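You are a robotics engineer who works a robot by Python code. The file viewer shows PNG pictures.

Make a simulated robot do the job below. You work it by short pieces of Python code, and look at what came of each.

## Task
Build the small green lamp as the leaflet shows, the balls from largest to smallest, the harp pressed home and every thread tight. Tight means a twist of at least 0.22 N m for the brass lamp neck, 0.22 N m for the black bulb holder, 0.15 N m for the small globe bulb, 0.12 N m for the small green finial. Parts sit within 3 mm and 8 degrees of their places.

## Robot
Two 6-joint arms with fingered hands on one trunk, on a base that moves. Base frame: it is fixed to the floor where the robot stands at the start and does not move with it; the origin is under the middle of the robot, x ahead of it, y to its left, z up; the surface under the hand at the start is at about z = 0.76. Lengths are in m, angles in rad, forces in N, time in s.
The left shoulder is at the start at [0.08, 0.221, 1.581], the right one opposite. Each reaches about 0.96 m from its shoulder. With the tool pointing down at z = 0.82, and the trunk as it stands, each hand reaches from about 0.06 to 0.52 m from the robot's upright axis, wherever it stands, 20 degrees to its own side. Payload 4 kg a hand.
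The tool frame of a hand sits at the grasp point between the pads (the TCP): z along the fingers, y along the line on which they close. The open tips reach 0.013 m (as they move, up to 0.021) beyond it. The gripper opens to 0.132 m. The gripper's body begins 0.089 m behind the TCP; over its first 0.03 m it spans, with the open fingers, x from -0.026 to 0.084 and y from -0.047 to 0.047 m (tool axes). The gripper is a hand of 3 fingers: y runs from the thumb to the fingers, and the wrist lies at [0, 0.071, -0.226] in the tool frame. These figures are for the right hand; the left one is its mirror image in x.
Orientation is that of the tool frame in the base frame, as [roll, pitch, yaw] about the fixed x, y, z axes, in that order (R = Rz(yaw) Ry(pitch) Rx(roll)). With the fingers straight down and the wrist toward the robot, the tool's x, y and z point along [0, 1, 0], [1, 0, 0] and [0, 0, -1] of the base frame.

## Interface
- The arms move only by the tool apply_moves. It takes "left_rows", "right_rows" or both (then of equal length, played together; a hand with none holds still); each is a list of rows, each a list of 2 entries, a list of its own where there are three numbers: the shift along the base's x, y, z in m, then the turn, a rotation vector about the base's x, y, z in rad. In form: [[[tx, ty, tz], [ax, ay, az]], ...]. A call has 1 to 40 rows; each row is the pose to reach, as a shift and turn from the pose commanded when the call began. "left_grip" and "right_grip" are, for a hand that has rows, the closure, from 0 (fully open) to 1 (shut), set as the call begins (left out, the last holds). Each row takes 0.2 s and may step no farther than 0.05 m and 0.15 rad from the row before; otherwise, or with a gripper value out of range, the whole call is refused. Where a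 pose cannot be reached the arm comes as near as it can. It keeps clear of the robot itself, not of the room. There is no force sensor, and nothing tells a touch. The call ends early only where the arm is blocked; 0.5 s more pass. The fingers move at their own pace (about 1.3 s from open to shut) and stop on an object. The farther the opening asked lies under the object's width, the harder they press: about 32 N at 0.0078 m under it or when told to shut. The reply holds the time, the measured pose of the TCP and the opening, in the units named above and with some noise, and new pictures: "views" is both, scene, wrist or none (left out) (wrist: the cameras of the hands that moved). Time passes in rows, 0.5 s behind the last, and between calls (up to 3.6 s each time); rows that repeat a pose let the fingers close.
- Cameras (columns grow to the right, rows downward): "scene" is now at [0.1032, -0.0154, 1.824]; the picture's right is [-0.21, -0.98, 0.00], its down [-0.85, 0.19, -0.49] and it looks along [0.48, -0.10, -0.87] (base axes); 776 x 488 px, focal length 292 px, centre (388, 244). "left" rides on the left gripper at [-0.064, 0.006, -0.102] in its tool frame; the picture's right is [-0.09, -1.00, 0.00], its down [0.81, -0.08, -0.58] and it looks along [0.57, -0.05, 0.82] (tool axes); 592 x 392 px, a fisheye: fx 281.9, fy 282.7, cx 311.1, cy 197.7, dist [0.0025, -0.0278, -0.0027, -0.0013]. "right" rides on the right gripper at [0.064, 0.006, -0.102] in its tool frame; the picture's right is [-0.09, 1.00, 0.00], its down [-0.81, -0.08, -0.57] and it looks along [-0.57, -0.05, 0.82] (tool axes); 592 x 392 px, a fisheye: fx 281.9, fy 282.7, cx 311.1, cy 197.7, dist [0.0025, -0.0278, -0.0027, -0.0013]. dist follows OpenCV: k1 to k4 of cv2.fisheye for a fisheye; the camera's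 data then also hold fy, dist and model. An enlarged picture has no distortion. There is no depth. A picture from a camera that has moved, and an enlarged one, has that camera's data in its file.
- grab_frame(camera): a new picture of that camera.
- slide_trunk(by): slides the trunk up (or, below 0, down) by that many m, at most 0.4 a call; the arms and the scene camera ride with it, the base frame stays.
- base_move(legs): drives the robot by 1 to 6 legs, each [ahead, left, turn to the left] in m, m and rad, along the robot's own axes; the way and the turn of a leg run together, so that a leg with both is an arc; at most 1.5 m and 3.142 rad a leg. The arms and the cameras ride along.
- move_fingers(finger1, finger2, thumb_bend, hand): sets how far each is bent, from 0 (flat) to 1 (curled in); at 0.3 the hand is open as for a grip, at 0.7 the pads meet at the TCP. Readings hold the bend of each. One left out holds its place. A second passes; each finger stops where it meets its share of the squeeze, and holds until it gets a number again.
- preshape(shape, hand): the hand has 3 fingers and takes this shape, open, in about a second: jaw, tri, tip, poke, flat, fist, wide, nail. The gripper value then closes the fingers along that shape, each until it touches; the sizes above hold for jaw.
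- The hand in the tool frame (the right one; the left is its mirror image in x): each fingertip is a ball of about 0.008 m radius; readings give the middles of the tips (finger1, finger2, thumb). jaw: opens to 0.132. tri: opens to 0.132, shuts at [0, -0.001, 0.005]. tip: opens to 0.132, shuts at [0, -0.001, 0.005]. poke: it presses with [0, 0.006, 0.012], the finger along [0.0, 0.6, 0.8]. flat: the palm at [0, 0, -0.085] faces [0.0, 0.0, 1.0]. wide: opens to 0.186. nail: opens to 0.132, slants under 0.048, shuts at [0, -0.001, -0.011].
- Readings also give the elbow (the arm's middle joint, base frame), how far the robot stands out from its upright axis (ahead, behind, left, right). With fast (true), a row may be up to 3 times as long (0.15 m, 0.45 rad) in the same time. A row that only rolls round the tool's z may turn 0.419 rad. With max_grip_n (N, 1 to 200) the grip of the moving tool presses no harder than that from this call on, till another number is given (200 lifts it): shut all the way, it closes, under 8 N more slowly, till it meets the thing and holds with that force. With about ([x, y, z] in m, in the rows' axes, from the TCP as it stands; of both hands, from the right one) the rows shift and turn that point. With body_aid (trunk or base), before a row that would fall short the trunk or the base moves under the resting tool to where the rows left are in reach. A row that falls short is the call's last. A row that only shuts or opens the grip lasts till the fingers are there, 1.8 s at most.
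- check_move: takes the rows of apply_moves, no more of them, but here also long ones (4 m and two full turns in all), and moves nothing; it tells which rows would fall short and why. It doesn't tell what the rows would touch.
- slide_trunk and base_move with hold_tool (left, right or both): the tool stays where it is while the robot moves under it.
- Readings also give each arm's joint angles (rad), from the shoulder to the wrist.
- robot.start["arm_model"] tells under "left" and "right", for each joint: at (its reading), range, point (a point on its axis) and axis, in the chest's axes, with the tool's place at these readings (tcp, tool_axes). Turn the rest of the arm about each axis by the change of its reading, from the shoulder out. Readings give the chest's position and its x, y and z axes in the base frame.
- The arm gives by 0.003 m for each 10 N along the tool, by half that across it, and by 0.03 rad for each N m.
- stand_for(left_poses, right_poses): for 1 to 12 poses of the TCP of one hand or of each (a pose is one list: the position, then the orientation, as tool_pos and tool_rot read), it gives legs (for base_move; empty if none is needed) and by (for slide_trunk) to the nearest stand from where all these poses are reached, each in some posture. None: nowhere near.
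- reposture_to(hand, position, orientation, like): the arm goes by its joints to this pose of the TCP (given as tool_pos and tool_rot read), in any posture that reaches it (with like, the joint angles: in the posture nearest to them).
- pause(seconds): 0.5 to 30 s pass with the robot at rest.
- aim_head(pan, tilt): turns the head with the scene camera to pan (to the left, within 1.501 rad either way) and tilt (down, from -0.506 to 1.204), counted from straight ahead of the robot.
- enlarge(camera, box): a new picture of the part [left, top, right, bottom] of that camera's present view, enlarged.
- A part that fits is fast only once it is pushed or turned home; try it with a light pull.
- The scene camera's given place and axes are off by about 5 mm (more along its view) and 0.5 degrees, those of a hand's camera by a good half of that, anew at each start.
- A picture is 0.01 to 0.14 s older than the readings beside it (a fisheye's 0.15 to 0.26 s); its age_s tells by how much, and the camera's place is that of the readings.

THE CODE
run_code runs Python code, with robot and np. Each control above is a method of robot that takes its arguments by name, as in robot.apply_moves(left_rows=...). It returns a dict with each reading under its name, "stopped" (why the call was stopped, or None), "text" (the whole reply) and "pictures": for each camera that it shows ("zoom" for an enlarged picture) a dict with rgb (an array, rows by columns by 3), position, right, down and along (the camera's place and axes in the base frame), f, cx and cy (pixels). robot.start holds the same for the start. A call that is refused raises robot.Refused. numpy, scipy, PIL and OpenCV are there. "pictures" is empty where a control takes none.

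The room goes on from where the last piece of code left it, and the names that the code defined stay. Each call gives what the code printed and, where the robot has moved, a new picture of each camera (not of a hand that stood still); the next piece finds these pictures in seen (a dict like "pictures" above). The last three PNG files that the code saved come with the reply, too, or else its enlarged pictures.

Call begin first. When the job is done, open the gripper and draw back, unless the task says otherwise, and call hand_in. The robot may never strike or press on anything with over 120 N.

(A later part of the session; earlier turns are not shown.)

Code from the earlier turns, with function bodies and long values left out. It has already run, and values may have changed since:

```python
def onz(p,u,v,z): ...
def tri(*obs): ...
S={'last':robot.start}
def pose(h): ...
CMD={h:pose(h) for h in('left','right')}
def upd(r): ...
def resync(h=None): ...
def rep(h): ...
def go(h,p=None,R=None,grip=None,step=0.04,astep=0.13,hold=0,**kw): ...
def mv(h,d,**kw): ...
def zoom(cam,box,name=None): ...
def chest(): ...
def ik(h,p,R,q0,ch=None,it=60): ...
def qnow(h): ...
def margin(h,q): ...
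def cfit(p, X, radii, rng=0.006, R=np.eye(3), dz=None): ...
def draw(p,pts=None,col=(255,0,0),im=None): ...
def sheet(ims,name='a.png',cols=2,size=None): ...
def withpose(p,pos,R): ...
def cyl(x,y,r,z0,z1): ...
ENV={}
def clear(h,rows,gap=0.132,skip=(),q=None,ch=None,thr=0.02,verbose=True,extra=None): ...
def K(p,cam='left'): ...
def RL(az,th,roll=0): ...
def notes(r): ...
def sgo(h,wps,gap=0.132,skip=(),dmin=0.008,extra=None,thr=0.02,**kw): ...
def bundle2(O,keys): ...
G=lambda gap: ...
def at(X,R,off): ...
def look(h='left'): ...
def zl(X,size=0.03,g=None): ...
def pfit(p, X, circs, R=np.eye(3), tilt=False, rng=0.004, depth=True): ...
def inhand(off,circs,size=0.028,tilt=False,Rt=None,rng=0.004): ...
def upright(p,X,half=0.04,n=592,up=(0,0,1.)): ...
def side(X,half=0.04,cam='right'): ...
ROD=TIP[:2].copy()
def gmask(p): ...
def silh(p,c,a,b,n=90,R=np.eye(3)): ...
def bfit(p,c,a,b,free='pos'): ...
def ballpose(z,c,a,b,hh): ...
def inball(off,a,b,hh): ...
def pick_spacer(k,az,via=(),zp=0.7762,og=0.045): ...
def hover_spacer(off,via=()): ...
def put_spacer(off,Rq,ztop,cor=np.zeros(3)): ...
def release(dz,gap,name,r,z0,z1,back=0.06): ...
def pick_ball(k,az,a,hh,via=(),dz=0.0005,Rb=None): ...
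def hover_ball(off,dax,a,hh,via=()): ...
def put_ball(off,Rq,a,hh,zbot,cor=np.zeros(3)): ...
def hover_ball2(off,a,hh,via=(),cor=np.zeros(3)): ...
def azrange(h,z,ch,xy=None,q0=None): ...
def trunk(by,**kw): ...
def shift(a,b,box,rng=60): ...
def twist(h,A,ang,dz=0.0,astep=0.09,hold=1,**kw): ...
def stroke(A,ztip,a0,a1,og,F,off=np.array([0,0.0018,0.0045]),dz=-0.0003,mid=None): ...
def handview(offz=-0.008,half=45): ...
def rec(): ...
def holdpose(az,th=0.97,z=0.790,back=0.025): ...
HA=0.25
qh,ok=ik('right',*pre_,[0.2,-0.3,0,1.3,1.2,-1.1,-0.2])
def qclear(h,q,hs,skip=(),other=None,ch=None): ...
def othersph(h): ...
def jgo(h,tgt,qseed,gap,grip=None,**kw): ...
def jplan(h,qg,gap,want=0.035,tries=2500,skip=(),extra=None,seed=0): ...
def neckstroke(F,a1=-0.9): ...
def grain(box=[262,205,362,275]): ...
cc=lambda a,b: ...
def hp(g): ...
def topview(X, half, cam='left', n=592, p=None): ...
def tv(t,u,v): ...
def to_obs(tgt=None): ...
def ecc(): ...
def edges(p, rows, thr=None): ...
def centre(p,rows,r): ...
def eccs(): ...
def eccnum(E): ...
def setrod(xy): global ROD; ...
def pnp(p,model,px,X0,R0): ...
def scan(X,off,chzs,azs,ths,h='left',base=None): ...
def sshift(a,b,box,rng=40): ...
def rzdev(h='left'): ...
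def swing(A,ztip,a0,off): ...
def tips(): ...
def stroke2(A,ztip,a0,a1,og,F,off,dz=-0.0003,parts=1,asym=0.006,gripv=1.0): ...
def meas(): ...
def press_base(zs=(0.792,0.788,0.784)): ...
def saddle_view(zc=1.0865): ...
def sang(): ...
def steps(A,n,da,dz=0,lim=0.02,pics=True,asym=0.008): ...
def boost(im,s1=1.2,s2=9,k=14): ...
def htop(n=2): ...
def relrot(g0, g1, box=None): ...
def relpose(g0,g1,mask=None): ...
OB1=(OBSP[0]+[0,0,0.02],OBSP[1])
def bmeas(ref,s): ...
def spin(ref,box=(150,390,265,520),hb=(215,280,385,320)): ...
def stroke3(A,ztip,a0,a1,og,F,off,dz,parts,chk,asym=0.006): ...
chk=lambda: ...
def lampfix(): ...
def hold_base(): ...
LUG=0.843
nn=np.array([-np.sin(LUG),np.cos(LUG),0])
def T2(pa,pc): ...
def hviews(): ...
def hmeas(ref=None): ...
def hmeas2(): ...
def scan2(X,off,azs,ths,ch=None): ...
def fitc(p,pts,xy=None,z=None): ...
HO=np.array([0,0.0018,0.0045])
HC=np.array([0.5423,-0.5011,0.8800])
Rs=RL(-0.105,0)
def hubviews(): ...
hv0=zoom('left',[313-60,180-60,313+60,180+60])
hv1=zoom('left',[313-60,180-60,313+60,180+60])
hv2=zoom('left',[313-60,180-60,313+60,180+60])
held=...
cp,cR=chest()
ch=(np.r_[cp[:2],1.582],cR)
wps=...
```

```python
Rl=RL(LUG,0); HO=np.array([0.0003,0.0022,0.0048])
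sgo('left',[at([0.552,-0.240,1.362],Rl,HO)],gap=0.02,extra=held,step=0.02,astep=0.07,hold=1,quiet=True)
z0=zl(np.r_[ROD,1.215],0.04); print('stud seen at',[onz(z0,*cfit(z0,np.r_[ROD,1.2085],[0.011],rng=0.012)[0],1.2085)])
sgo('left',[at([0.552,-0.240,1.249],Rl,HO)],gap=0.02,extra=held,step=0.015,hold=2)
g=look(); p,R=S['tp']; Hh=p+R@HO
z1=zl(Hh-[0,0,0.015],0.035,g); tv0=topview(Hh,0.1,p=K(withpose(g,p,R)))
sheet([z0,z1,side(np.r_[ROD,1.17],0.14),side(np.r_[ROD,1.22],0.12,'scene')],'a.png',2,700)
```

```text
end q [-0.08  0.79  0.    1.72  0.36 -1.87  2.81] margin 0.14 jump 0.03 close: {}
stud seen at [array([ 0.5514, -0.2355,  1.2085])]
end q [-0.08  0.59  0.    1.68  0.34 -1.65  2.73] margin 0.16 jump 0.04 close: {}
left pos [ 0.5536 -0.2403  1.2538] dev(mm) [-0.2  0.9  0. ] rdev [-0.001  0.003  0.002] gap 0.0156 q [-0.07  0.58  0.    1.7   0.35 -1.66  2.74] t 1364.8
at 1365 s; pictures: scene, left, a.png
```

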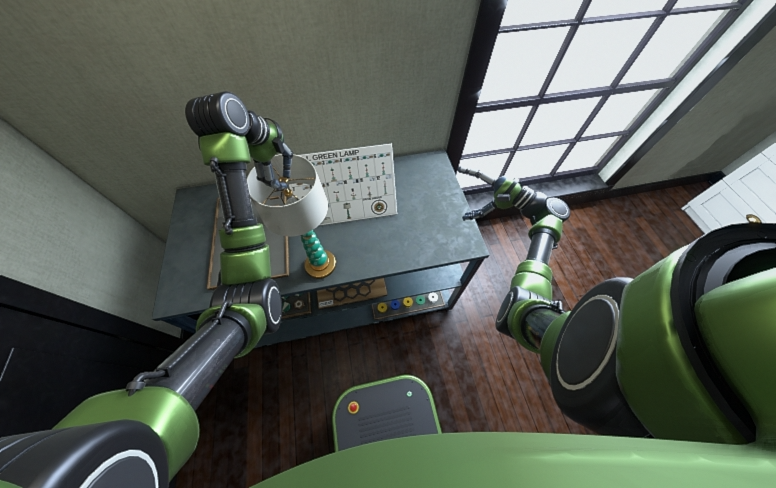

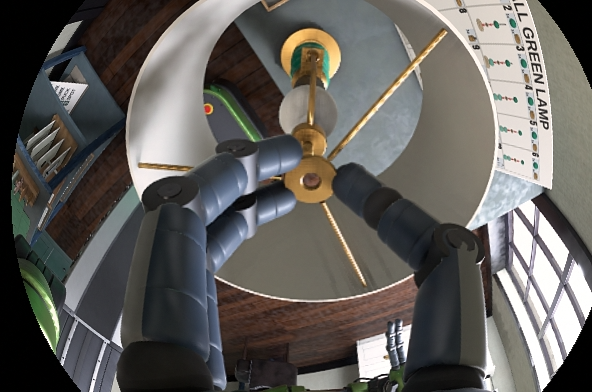

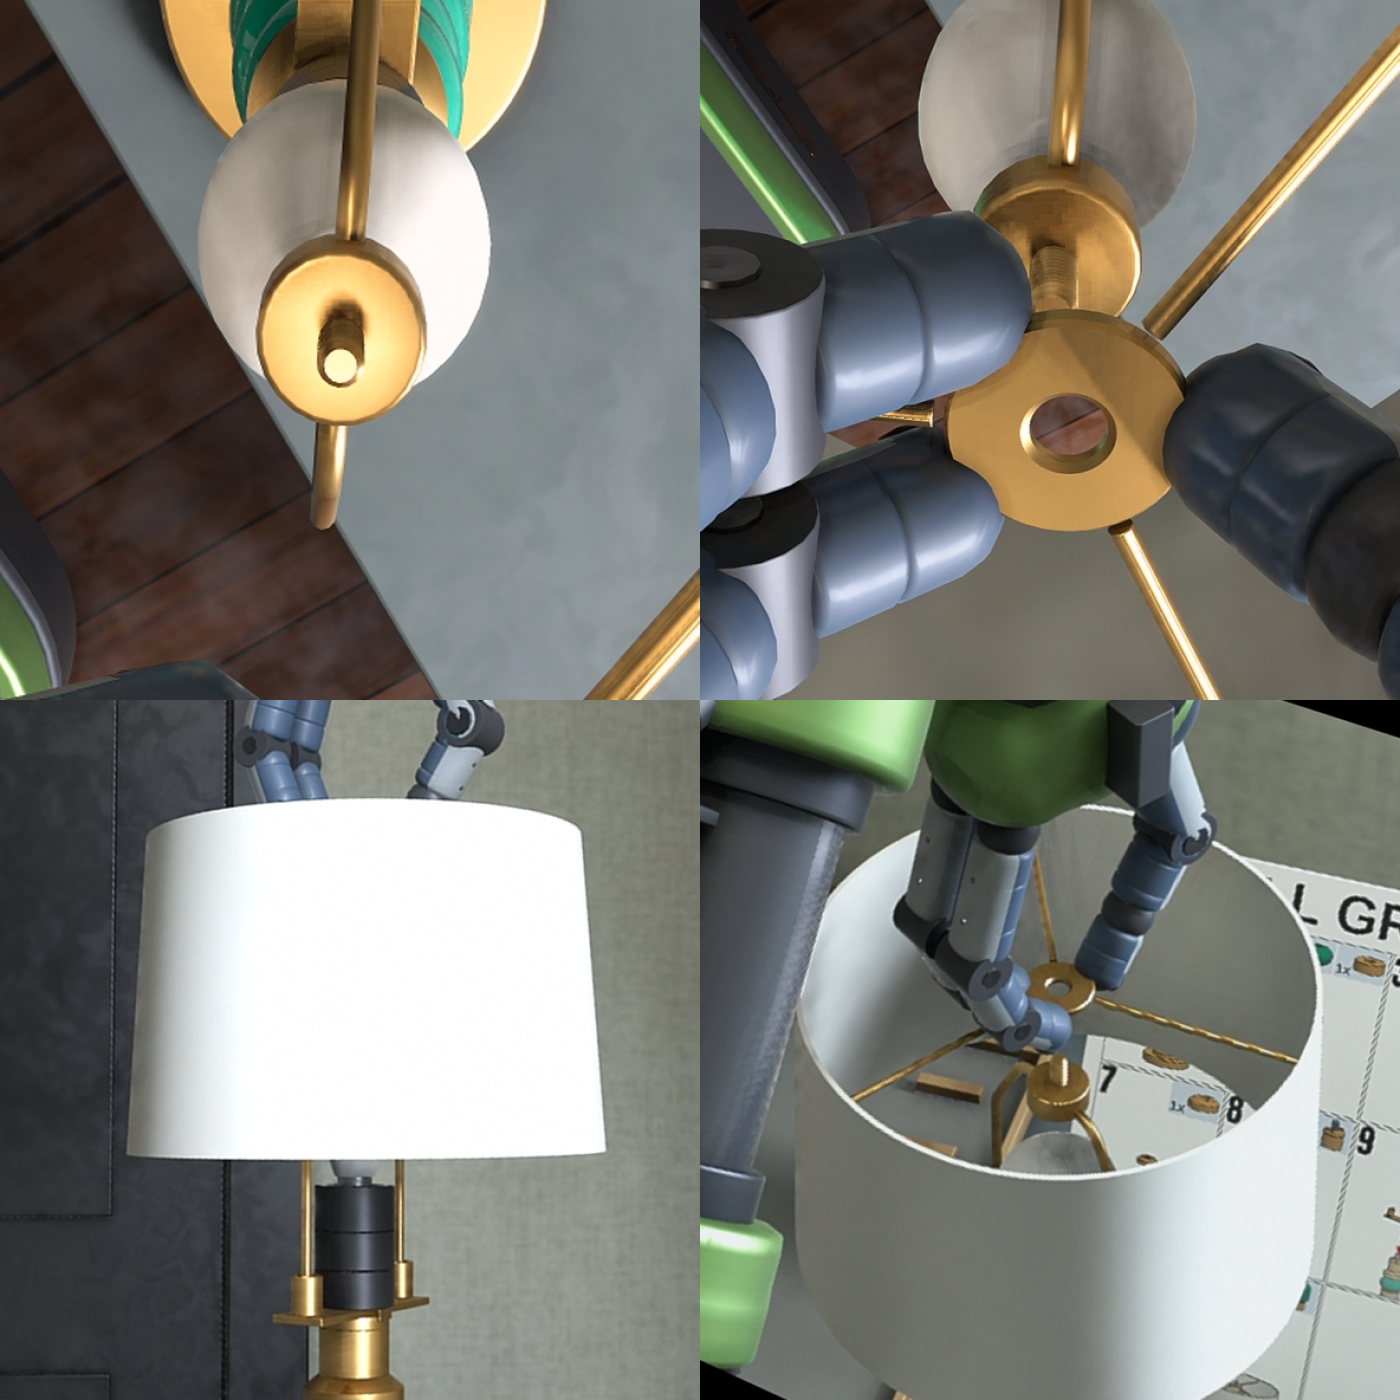

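```python
def hubstud(save=True):
    g=look(); p,R=S['tp']; Hh=p+R@HO; z=zl(Hh-[0,0,0.008],0.024,g)
    u,sc,U=cfit(z,Hh+[0,0,0.0013],[0.0046,0.0118],rng=0.003); Xh=onz(z,*u,Hh[2]+0.0013)
    return z,Xh,U
k1=z1['rgb'].shape[1]/700
u,sc,U=cfit(z1,np.r_[0.5514,-0.2365,1.2085],[0.0106],rng=0.006); Xs=onz(z1,*u,1.2085); print('disc',Xs,sc)
u2,sc2,U2=cfit(z1,Hh+[0,0,0.0013],[0.0046,0.0118],rng=0.003); Xh=onz(z1,*u2,Hh[2]+0.0013); print('hub',Xh,sc2,'model',Hh)
u0,sc0,U0=cfit(z0,np.r_[0.5514,-0.2365,1.2085],[0.0106],rng=0.006); print(tri((z0,*u0),(z1,*u)))
c=side(Hh-[0,0,0.018],0.04,'scene')
sheet([draw(z1,np.vstack([U,U2])),c,draw(z0,U0)],'a.png',2,700); print(c['right'],c['along'])
```

```text
disc [ 0.5533 -0.2368  1.2085] 0.2722222028359609
hub [ 0.5538 -0.239   1.2503] 0.4105012117990099 model [ 0.5526 -0.239   1.249 ]
(array([ 0.5514, -0.2379,  1.2039]), [0.0008, 0.0008])
[ 0.1743 -0.9847  0.    ] [ 0.6902  0.1222 -0.7132]
at 1365 s; pictures: a.png
```

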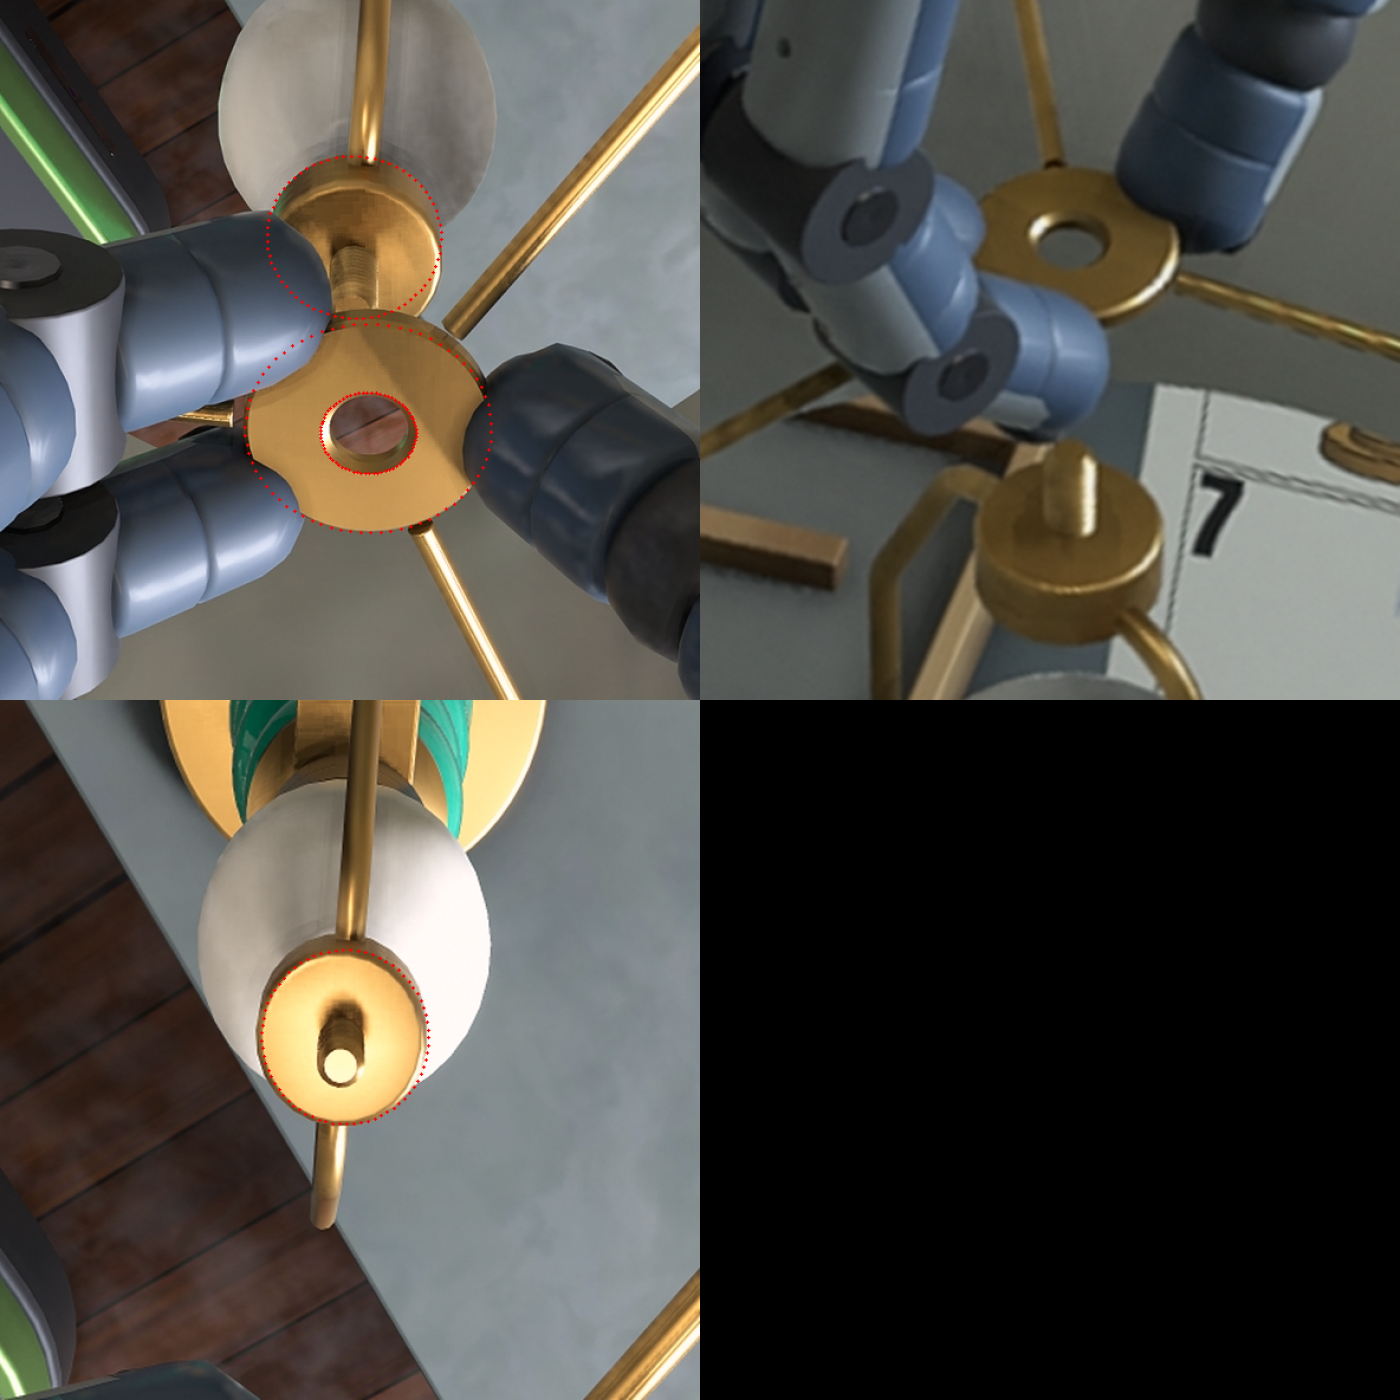

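```python
mv('left',[-0.003,-0.0006,-0.022],step=0.008,hold=2)
def hv():
    g=look(); p,R=S['tp']; Hh=p+R@HO; z=zl(Hh-[0,0,0.006],0.022,g); c=side(Hh-[0,0,0.008],0.03,'scene'); sheet([z,c],'a.png',2,700); return z,c,Hh
z,c,Hh=hv()
```

```text
left pos [ 0.5517 -0.2424  1.2336] dev(mm) [ 0.9 -0.6  1.8] rdev [-0.001  0.003  0.002] gap 0.0156 q [-0.08  0.55  0.    1.7   0.34 -1.62  2.72] t 1365.9
at 1366 s; pictures: scene, left, a.png
```

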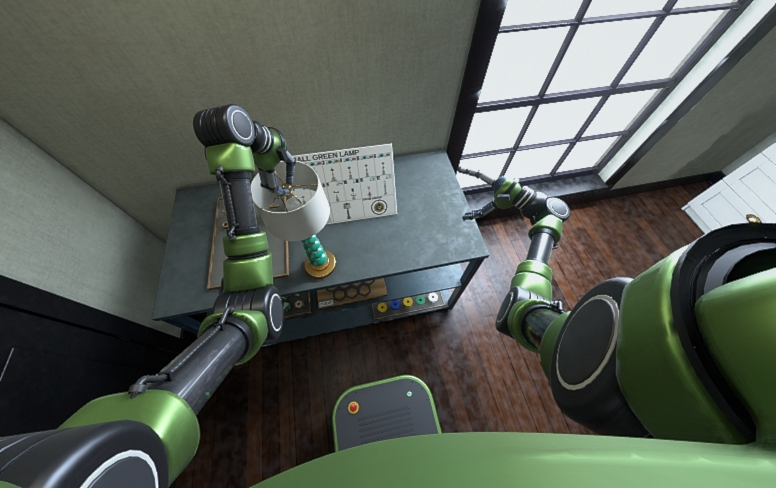

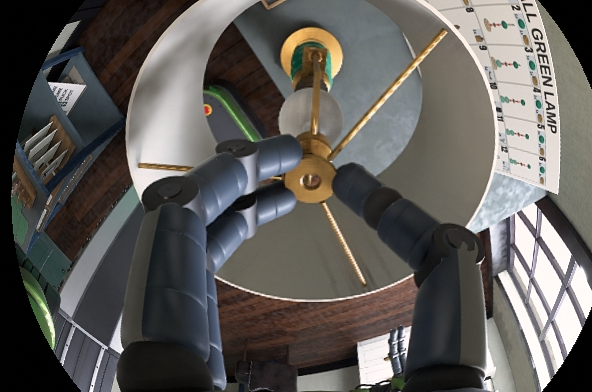

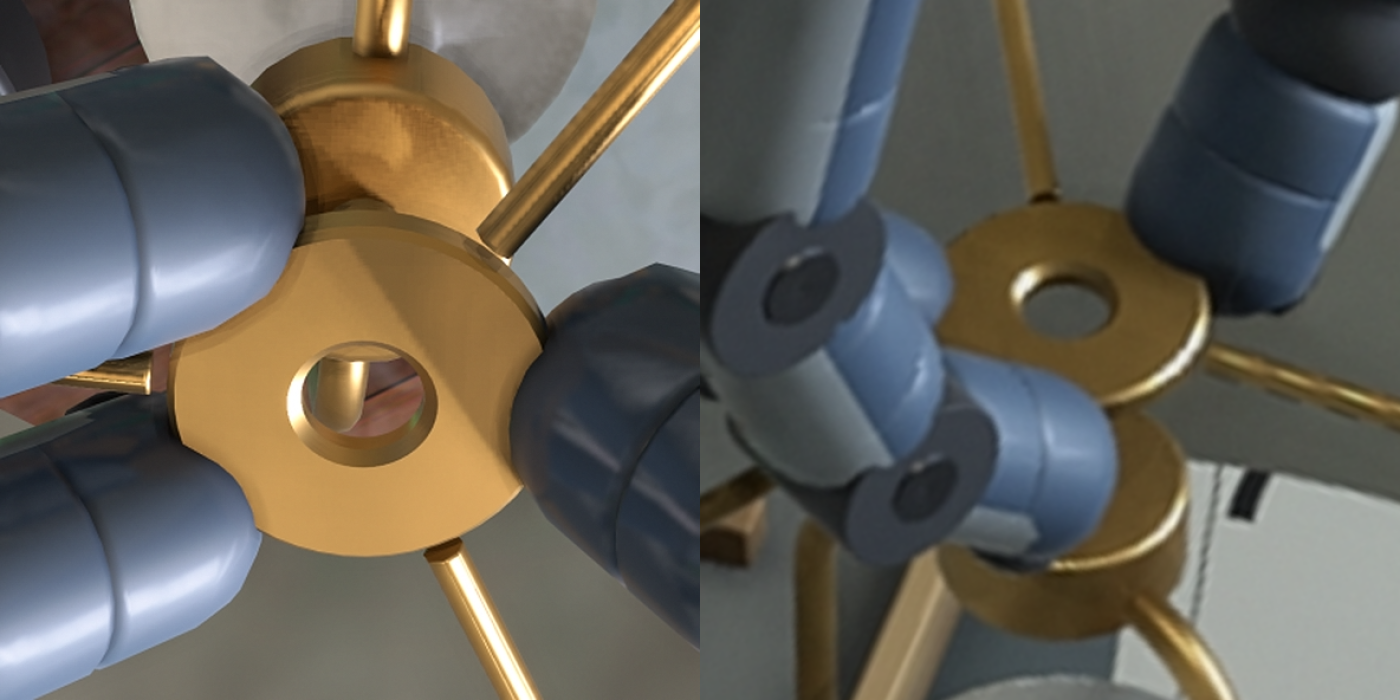

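```python
mv('left',nn*0.0004+[0,0,-0.0055],step=0.004,hold=2); z,c,Hh=hv()
mv('left',[0,0,-0.004],step=0.002,hold=2); z2,c2,Hh=hv(); print(tips())
sheet([z,c,z2,c2],'a.png',2,600)
```

```text
left pos [ 0.5504 -0.2411  1.2289] dev(mm) [-0.1  0.5  2.6] rdev [-0.001  0.003  0.002] gap 0.0156 q [-0.08  0.54  0.    1.7   0.35 -1.61  2.72] t 1366.8
left pos [ 0.5502 -0.2408  1.2234] dev(mm) [-0.3  0.8  1.1] rdev [-0.001  0.003  0.002] gap 0.0158 q [-0.08  0.53  0.    1.69  0.35 -1.6   2.72] t 1367.7
[[-0.0122  0.0136  0.0047]
 [ 0.0123  0.0151  0.0056]
 [ 0.0003 -0.0174  0.0047]]
at 1368 s; pictures: scene, left, a.png
```

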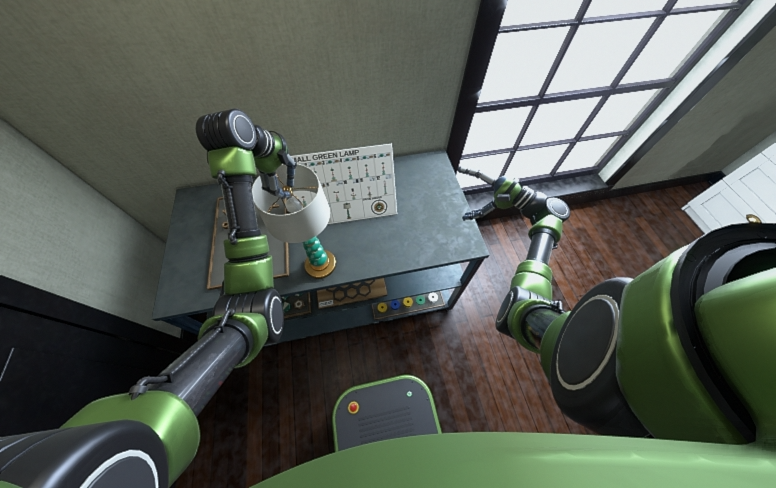

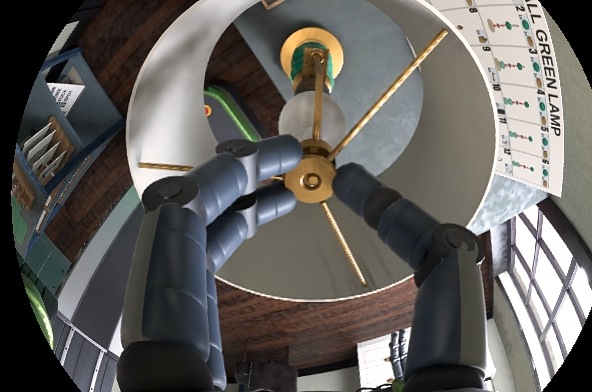

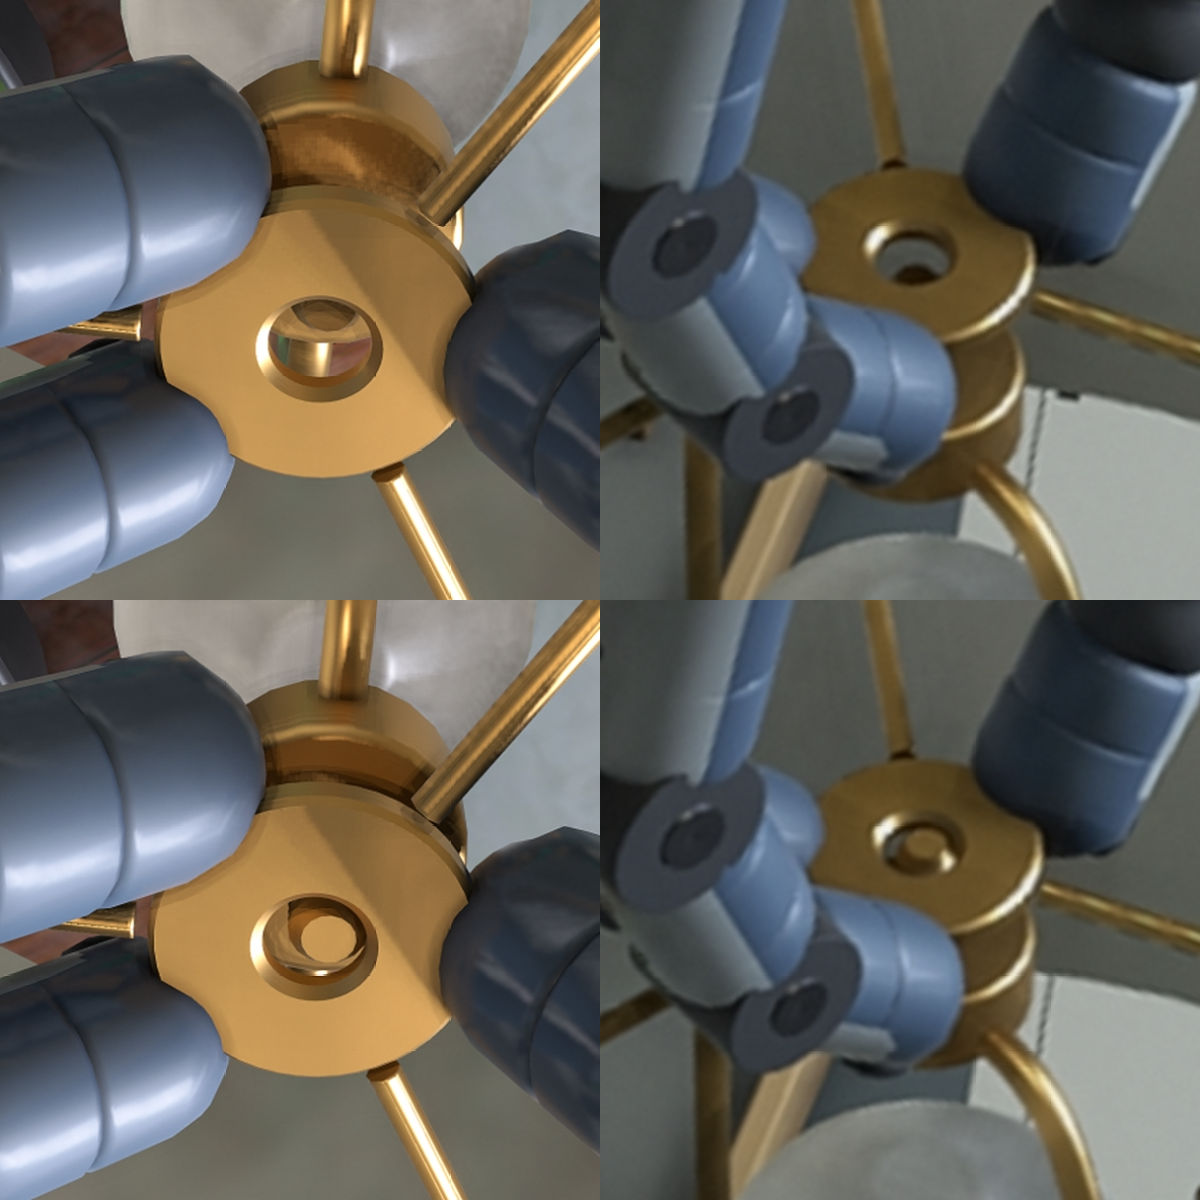

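```python
mv('left',-nn*0.0008,hold=0,quiet=True)
ims=[]
for i in range(4):
    mv('left',[0,0,-0.0028],step=0.002,hold=1)
    if i in (1,3): z,c,Hh=hv(); ims+=[z,c]
    if pose('left')[0][2]-CMD['left'][0][2]>0.0035: z,c,Hh=hv(); ims+=[z,c]; break
print(tips()); sheet(ims,'a.png',2,600)
```

```text
left pos [ 0.5514 -0.2414  1.222 ] dev(mm) [0.3 0.7 2.5] rdev [-0.001  0.003  0.002] gap 0.0158 q [-0.07  0.53  0.    1.69  0.35 -1.6   2.71] t 1368.7
left pos [ 0.5502 -0.2424  1.2171] dev(mm) [-0.9 -0.3  0.4] rdev [-0.001  0.003  0.002] gap 0.0163 q [-0.08  0.52  0.    1.69  0.35 -1.59  2.71] t 1369.6
left pos [ 0.551  -0.2414  1.2153] dev(mm) [-0.1  0.7  1.4] rdev [-0.001  0.003  0.002] gap 0.0166 q [-0.08  0.52  0.    1.68  0.35 -1.58  2.71] t 1370.3
left pos [ 0.5513 -0.2402  1.2145] dev(mm) [0.2 1.9 3.4] rdev [-0.001  0.003  0.002] gap 0.0167 q [-0.07  0.52  0.    1.68  0.35 -1.58  2.71] t 1370.9
[[-0.0122  0.0136  0.0047]
 [ 0.0123  0.0151  0.0056]
 [ 0.0002 -0.016   0.0026]]
at 1371 s; pictures: scene, left, a.png
```

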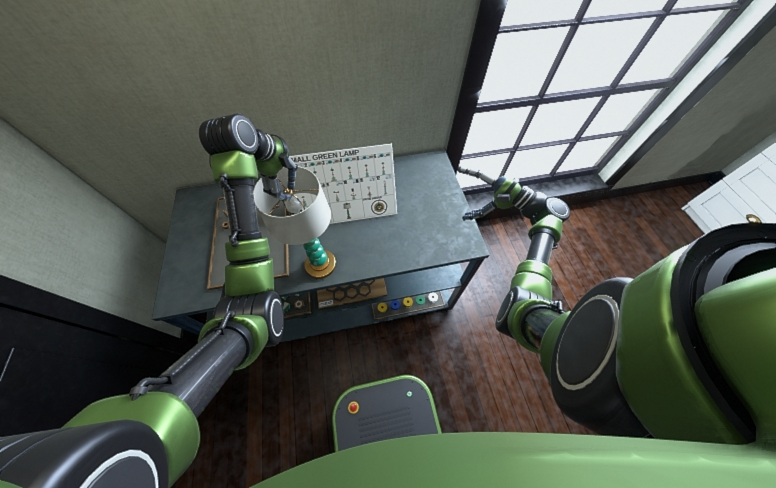

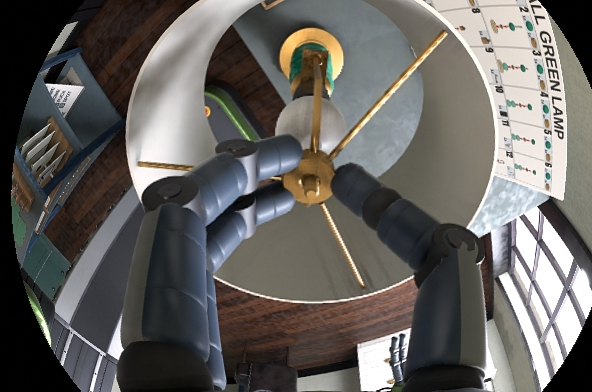

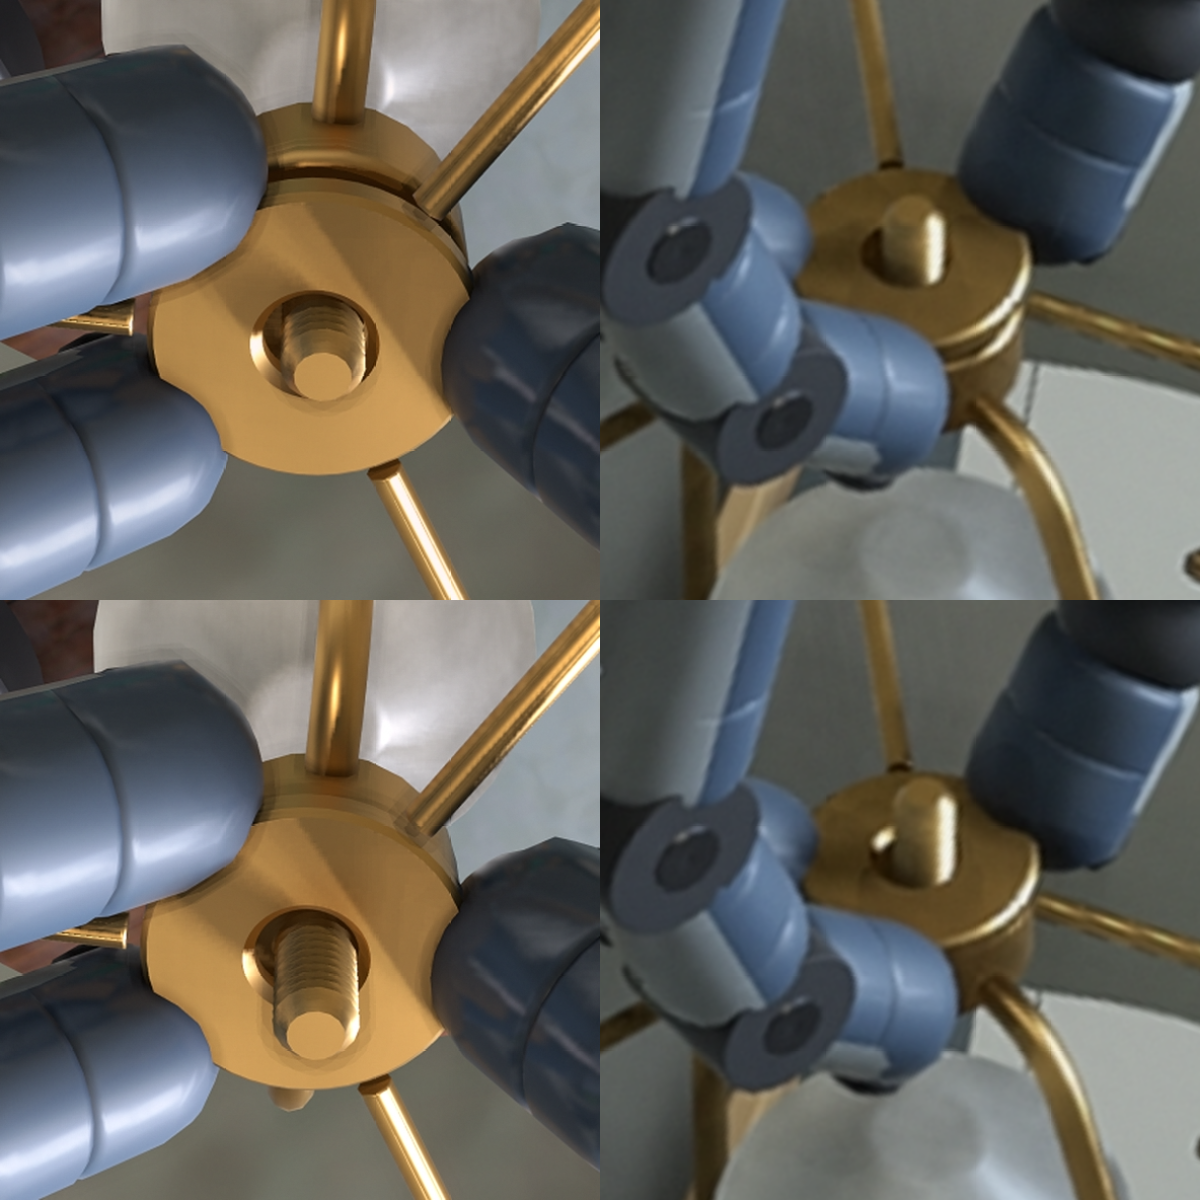

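```python
mv('left',[0,0,0.0012]-nn*0.0004,hold=1,quiet=True)
go('left',grip=G(0.036),hold=3,max_grip_n=200,check=False,quiet=True)
mv('left',[0,0,0.04],step=0.01,hold=1)
ENV['shadeT']=cyl(*ROD,0.096,1.09,1.217)
sgo('left',[at(np.r_[ROD,1.27],RL(0.5,0.55),HO)],gap=0.036,hold=2)
z=zl(np.r_[ROD,1.212],0.03); u,sc,U=cfit(z,np.r_[ROD,1.211],[0.0118],rng=0.008); Xh=onz(z,*u,1.211); print(Xh,sc)
tv0=topview(Xh,0.1,p=zl(Xh,0.12))
sheet([draw(z,U),tv0,side(np.r_[ROD,1.15],0.14),side(np.r_[ROD,1.2],0.12,'scene')],'a.png',2,700)
```

```text
left pos [ 0.5506 -0.2425  1.2523] dev(mm) [-0.8 -0.1 -0. ] rdev [-0.001  0.003  0.002] gap 0.0373 q [-0.08  0.57  0.    1.72  0.35 -1.67  2.74] t 1374.6
end q [-0.2   0.41  0.    1.96  0.16 -1.52  2.24] margin 0.32 jump 0.06 close: {}
left pos [ 0.5492 -0.2406  1.2736] dev(mm) [-0.4  1.2 -0.6] rdev [0.004 0.001 0.002] gap 0.0373 q [-0.2   0.4   0.    1.98  0.16 -1.54  2.24] t 1376.4
[ 0.5523 -0.2402  1.211 ] 0.42378732175995254
at 1376 s; pictures: scene, left, a.png
```

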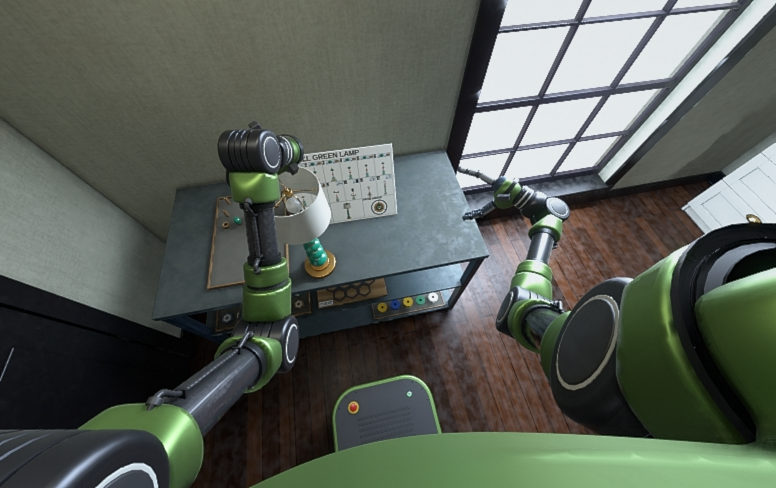

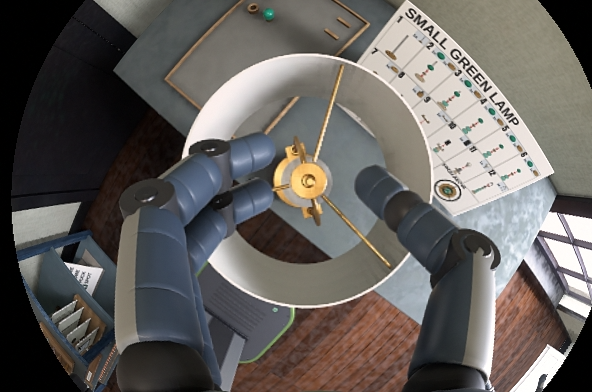

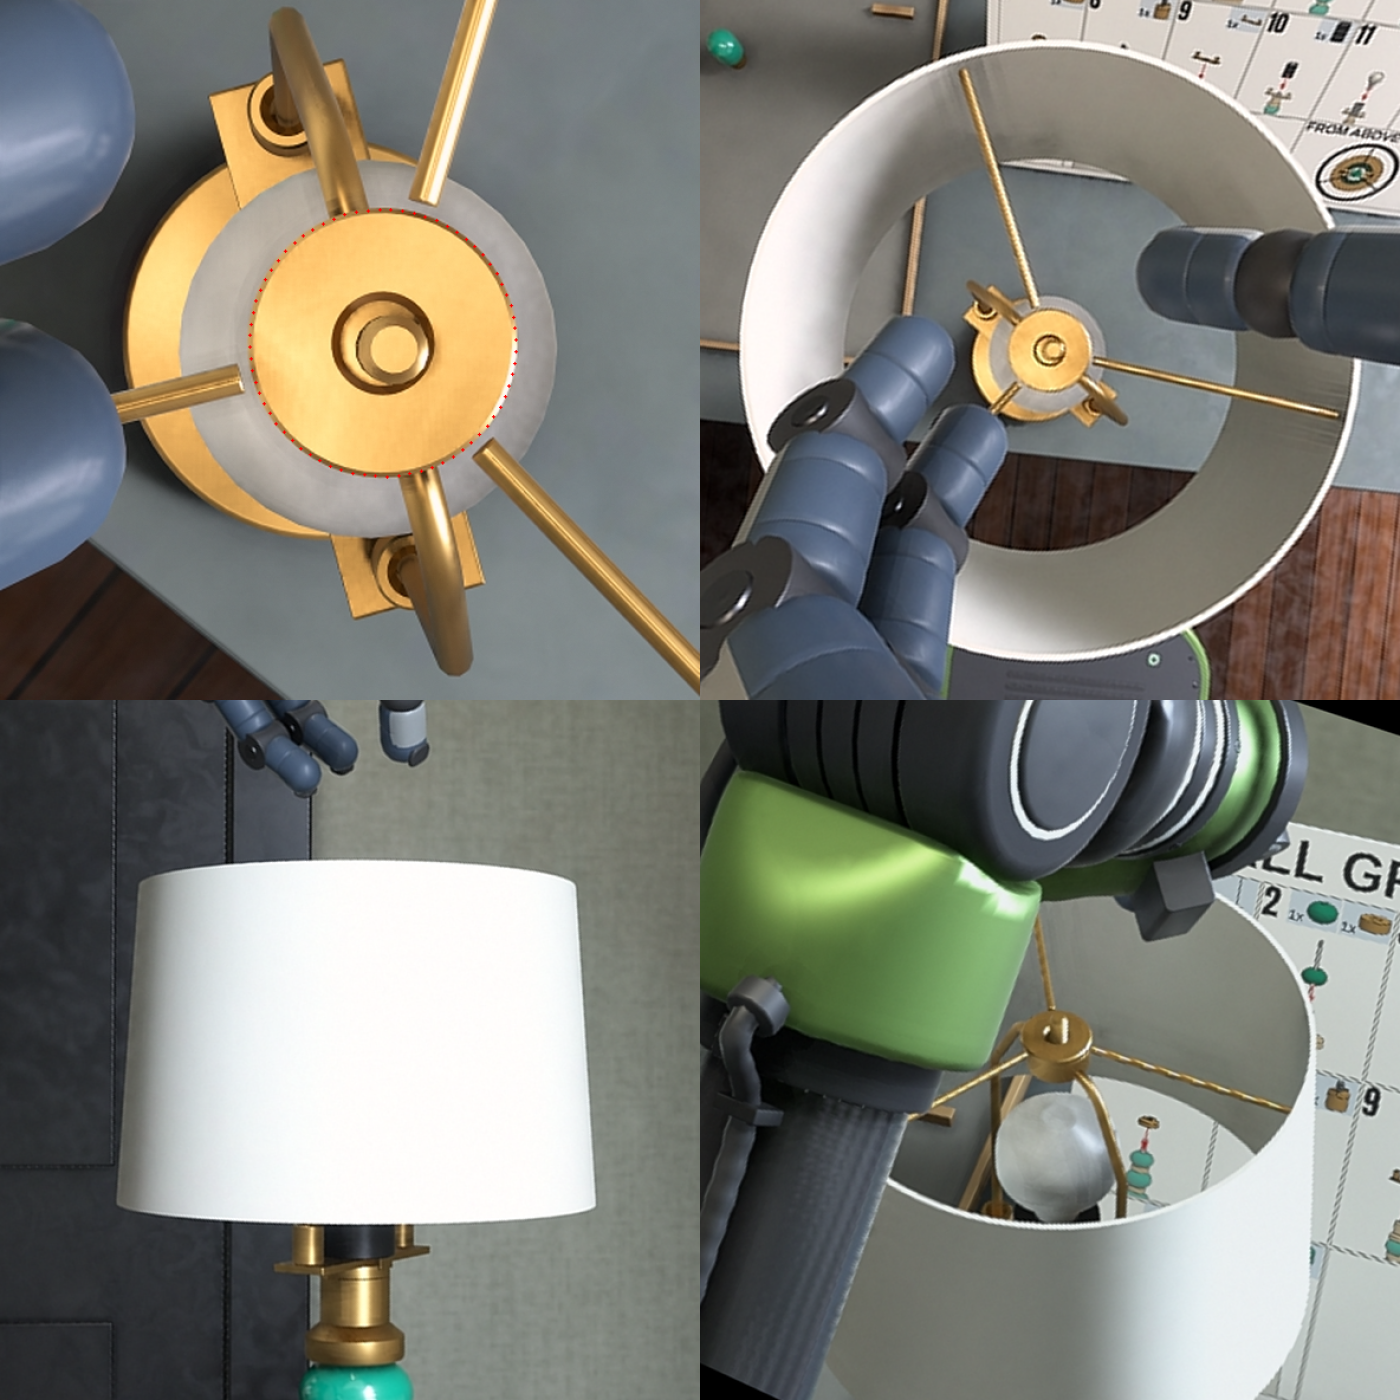

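```python
setrod([0.552,-0.2402]); ENV['shadeT']=cyl(*ROD,0.096,1.088,1.217)
cp,cR=chest()
def azr(z,ch):
    best=None; out=[]
    q=np.array([-0.5,0.5,0,1.6,0.4,-1.7,2.4])
    for a in np.arange(-1.6,1.6,0.1):
        q1,ok=ik('left',np.r_[ROD,z],RL(a,0),[-0.5,0.5,0,1.6,0.5,-1.7,2.4+0.7*a],ch)
        if ok and margin('left',q1)>0.04: out.append(round(float(a),1))
    return (out[0],out[-1]) if out else None
for bx in (0.13,0.05,-0.03,-0.11):
    for by in (-0.15,-0.07,0.0,0.08):
        ch=(np.r_[bx+0.004,by-0.004,1.578],cR); q,ok=ik('right',*holdpose(HA,z=0.784),qh,ch)
        ch2=(np.r_[bx+0.004,by-0.004,1.30],cR); q2,ok2=ik('left',np.array([0.844,0.051,0.80]),RL(0.2,0),[0,0.5,0,1.2,0.5,-1.3,2.0],ch2)
        print(bx,by,azr(1.243,ch),'hold',ok and np.round(q,2).tolist(),'pick',ok2 and round(float(q2[3]),2))
```

```text
0.13 -0.15 (-0.1, 0.5) hold [-0.22, -0.16, 0.0, 0.92, 1.58, -0.78, -0.32] pick 1.02
0.13 -0.07 (-0.4, 0.4) hold [0.2, -0.14, 0.0, 0.9, 1.3, -1.07, -0.37] pick 1.04
0.13 0.0 (-0.6, 0.4) hold [0.51, -0.06, 0.0, 0.82, 1.11, -1.27, -0.45] pick 1.0
0.13 0.08 (-0.9, 0.3) hold [0.75, 0.12, 0.0, 0.6, 0.96, -1.38, -0.57] pick 0.88
0.05 -0.15 (-0.1, 0.7) hold [-0.19, 0.07, 0.0, 0.66, 1.58, -0.81, -0.36] pick False
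0.05 -0.07 (-0.4, 0.5) hold [0.11, 0.09, 0.0, 0.64, 1.37, -1.01, -0.39] pick False
0.05 0.0 (-0.7, 0.5) hold [0.35, 0.19, 0.0, 0.5, 1.24, -1.14, -0.48] pick False
0.05 0.08 (-1.1, 0.4) hold False pick False
-0.03 -0.15 (-0.3, 0.8) hold False pick False
-0.03 -0.07 (-0.5, 0.7) hold False pick False
-0.03 0.0 (-0.9, 0.6) hold False pick False
-0.03 0.08 (-0.7, 0.5) hold False pick False
-0.11 -0.15 (-0.5, 0.8) hold False pick False
-0.11 -0.07 (-1.0, 0.7) hold False pick False
-0.11 0.0 (-0.5, 0.7) hold False pick False
-0.11 0.08 (0.3, 0.6) hold False pick False
at 1376 s; pictures: none, as the robot has not moved
```

```python
b=np.array(S['last']['robot x, y, heading']); D=np.array([0.128-b[0],0.0-b[1],0]); print(D)
OB3=(np.array([0.535,-0.445,1.25]),OB1[1])
mv('left',[0,0,0.02],quiet=True)
sgo('right',[(OB3[0]-D,OB3[1])],gap=0.132,hold=1)
cp,cR=chest()
for h,gp in (('left',0.04),('right',0.132)):
    p,R=CMD[h]; ds=[clear(h,[(p+D*t,R)],gp,ch=(cp+D*t,cR),verbose=False) for t in np.linspace(0,1,15)]
    print(h,min(d['d'] for d in ds),min((v,k) for d in ds for k,v in d['best'].items()))
print(qnow('right'))
```

```text
[0.2443 0.3112 0.    ]
end q [ 0.99  0.21  0.    1.69  1.84 -1.78  2.34] margin 0.23 jump 0.05 close: {}
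right pos [ 0.2916 -0.7553  1.2516] dev(mm) [0.9 0.9 1.6] rdev [-0.007 -0.001 -0.004] gap 0.1313 q [ 0.99  0.2   0.    1.72  1.84 -1.78  2.35] t 1379.0
left 0.0587 ((0.0587, 'tip', 0), 'shadeT')
right 0.1102 ((0.1102, 'tip', 0), 'shadeT')
[ 0.99   0.199  0.     1.719  1.84  -1.775  2.349]
at 1379 s; pictures: scene, right, left
```

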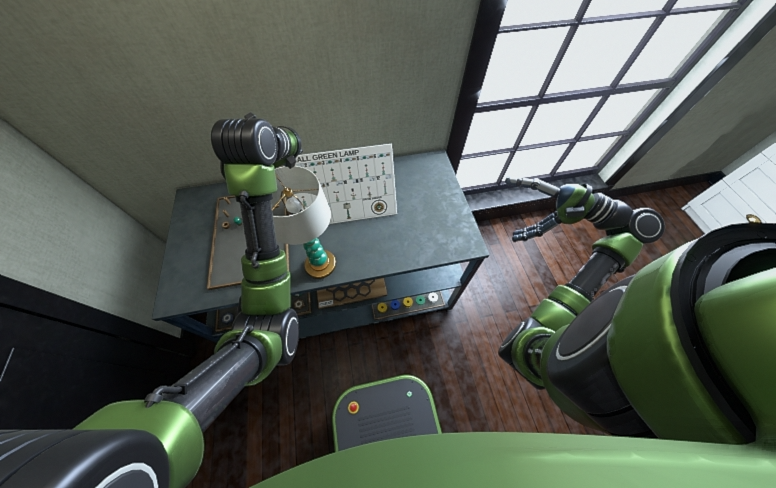

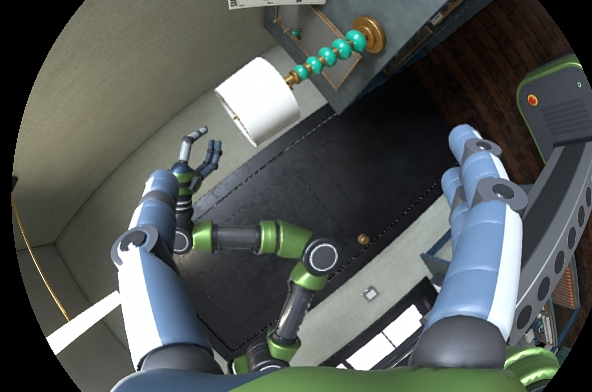

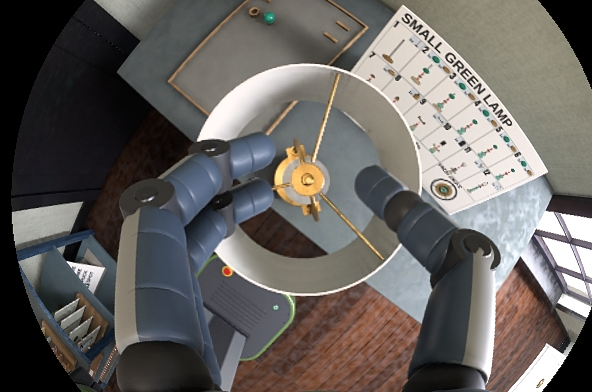

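```python
hd_=b[2]; r=upd(robot.base_move(legs=[[float(D[0]*np.cos(hd_)+D[1]*np.sin(hd_)),float(-D[0]*np.sin(hd_)+D[1]*np.cos(hd_)),0]])); resync(); print(r['stopped'],notes(r),r['robot x, y, heading'],r['chest position'])
g=look(); CMD['left']=S['tp']; rep('left'); rep('right')
cp,cR=chest(); 
for cz in (1.45,1.38,1.32):
    c_=clear('right',[CMD['right']],0.132,ch=(np.r_[cp[:2],cz],cR),thr=0.12)
print(robot.start['arm_model']['right'].keys() if 0 else '')
scan([0.844,0.051,0.795],HO,[1.4,1.36,1.32],[-0.3,0,0.3],[0,0.2])
```

```text
None [] [0.1342, -0.0077, -0.109] [0.1326, -0.0107, 1.576]
left pos [0.7979 0.0592 1.295 ] dev(mm) [ 0.7 -0.8 -0.6] rdev [-0.    -0.     0.001] gap 0.0373 q [-0.2   0.44  0.    2.    0.16 -1.59  2.25] t 1382.4
right pos [ 0.5379 -0.4529  1.251 ] dev(mm) [0. 0. 0.] rdev [0. 0. 0.] gap 0.1313 q [ 0.99  0.2   0.    1.72  1.84 -1.78  2.35] t 1382.4
end q [ 0.98  0.34  0.    1.91  1.88 -1.67  2.67] margin 0.33 jump 0.32 close: {'shadeT': (0.1167, 'tip', 0)}
end q [ 0.98  0.46  0.    1.97  1.9  -1.61  2.84] margin 0.16 jump 0.49 close: {'shadeT': (0.1167, 'tip', 0)}
end q [ 0.98  0.58  0.    2.    1.9  -1.56  2.98] margin 0.02 jump 0.63 close: {'shadeT': (0.1167, 'tip', 0)}

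chest 1.4
  th 0   -     -    0.56
  th 0.2  0.58  0.78  0.89
chest 1.36
  th 0   -    0.60  0.78
  th 0.2  0.53  0.70  0.87
chest 1.32
  th 0  0.41  0.53  0.67
  th 0.2  0.43  0.60  0.77
at 1382 s; pictures: scene, right, left
```

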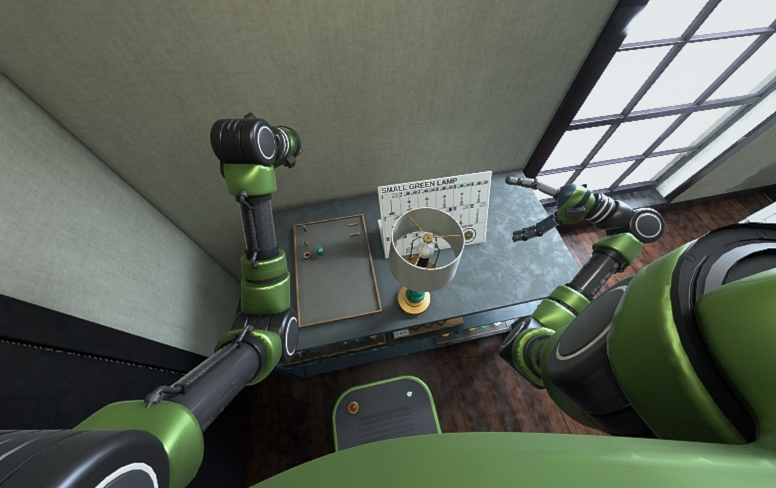

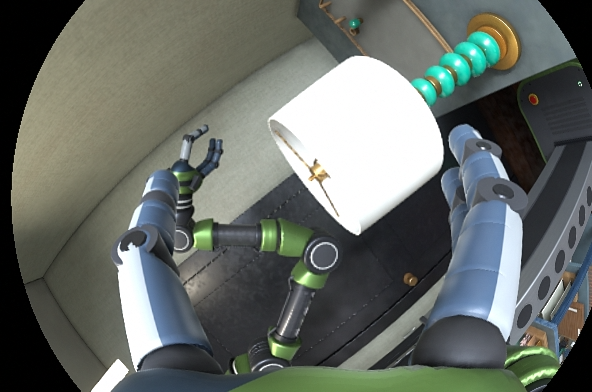

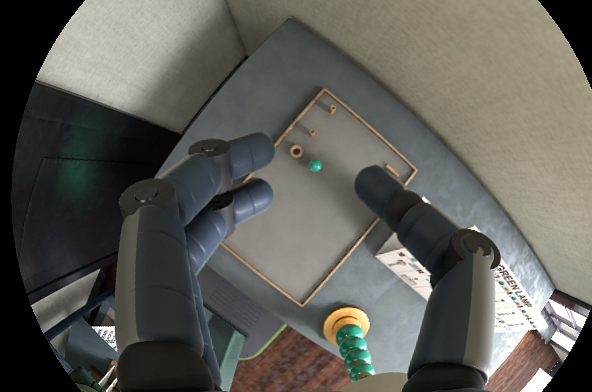

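```python
trunk(-0.205,hold_tool='right')
FX=np.array([0.845,0.050,0.80])
sgo('left',[at(FX+[-0.01,0,0.075],RL(0.25,0.5),HO)],gap=0.045,grip=G(0.045),hold=2)
z1=zl(FX,0.035); u1,sc,U=cfit(z1,FX,[0.0123],rng=0.014); F1=onz(z1,*u1,0.798); print(F1,sc)
sgo('left',[at(np.r_[F1[:2],0.835],RL(0.25,0),HO)],gap=0.045,hold=2)
z2=zl(np.r_[F1[:2],0.79],0.035)
sheet([draw(z1,U),z2,side(np.r_[F1[:2],0.79],0.04),side(np.r_[F1[:2],0.79],0.04,'scene')],'a.png',2,700)
```

```text
trunk [0.1334, -0.0107, 1.3719] None []
end q [-0.13  0.32  0.    1.51  0.46 -1.12  1.82] margin 0.47 jump 0.05 close: {}
left pos [0.8331 0.0492 0.8813] dev(mm) [-0.5  1.8  1.9] rdev [-0.002 -0.001  0.   ] gap 0.0462 q [-0.12  0.3   0.    1.54  0.46 -1.13  1.82] t 1388.4
[0.8447 0.0488 0.798 ] 0.365826865144596
end q [-0.04  0.67  0.    0.91  0.66 -1.33  1.88] margin 0.68 jump 0.13 close: {'finial': (0.0183, 'tip', 6)}
left pos [0.846  0.0468 0.8384] dev(mm) [ 0.4  0.1 -1.4] rdev [-0.    -0.002  0.002] gap 0.0462 q [-0.04  0.64  0.    0.96  0.65 -1.34  1.9 ] t 1389.9
at 1390 s; pictures: scene, left, a.png
```

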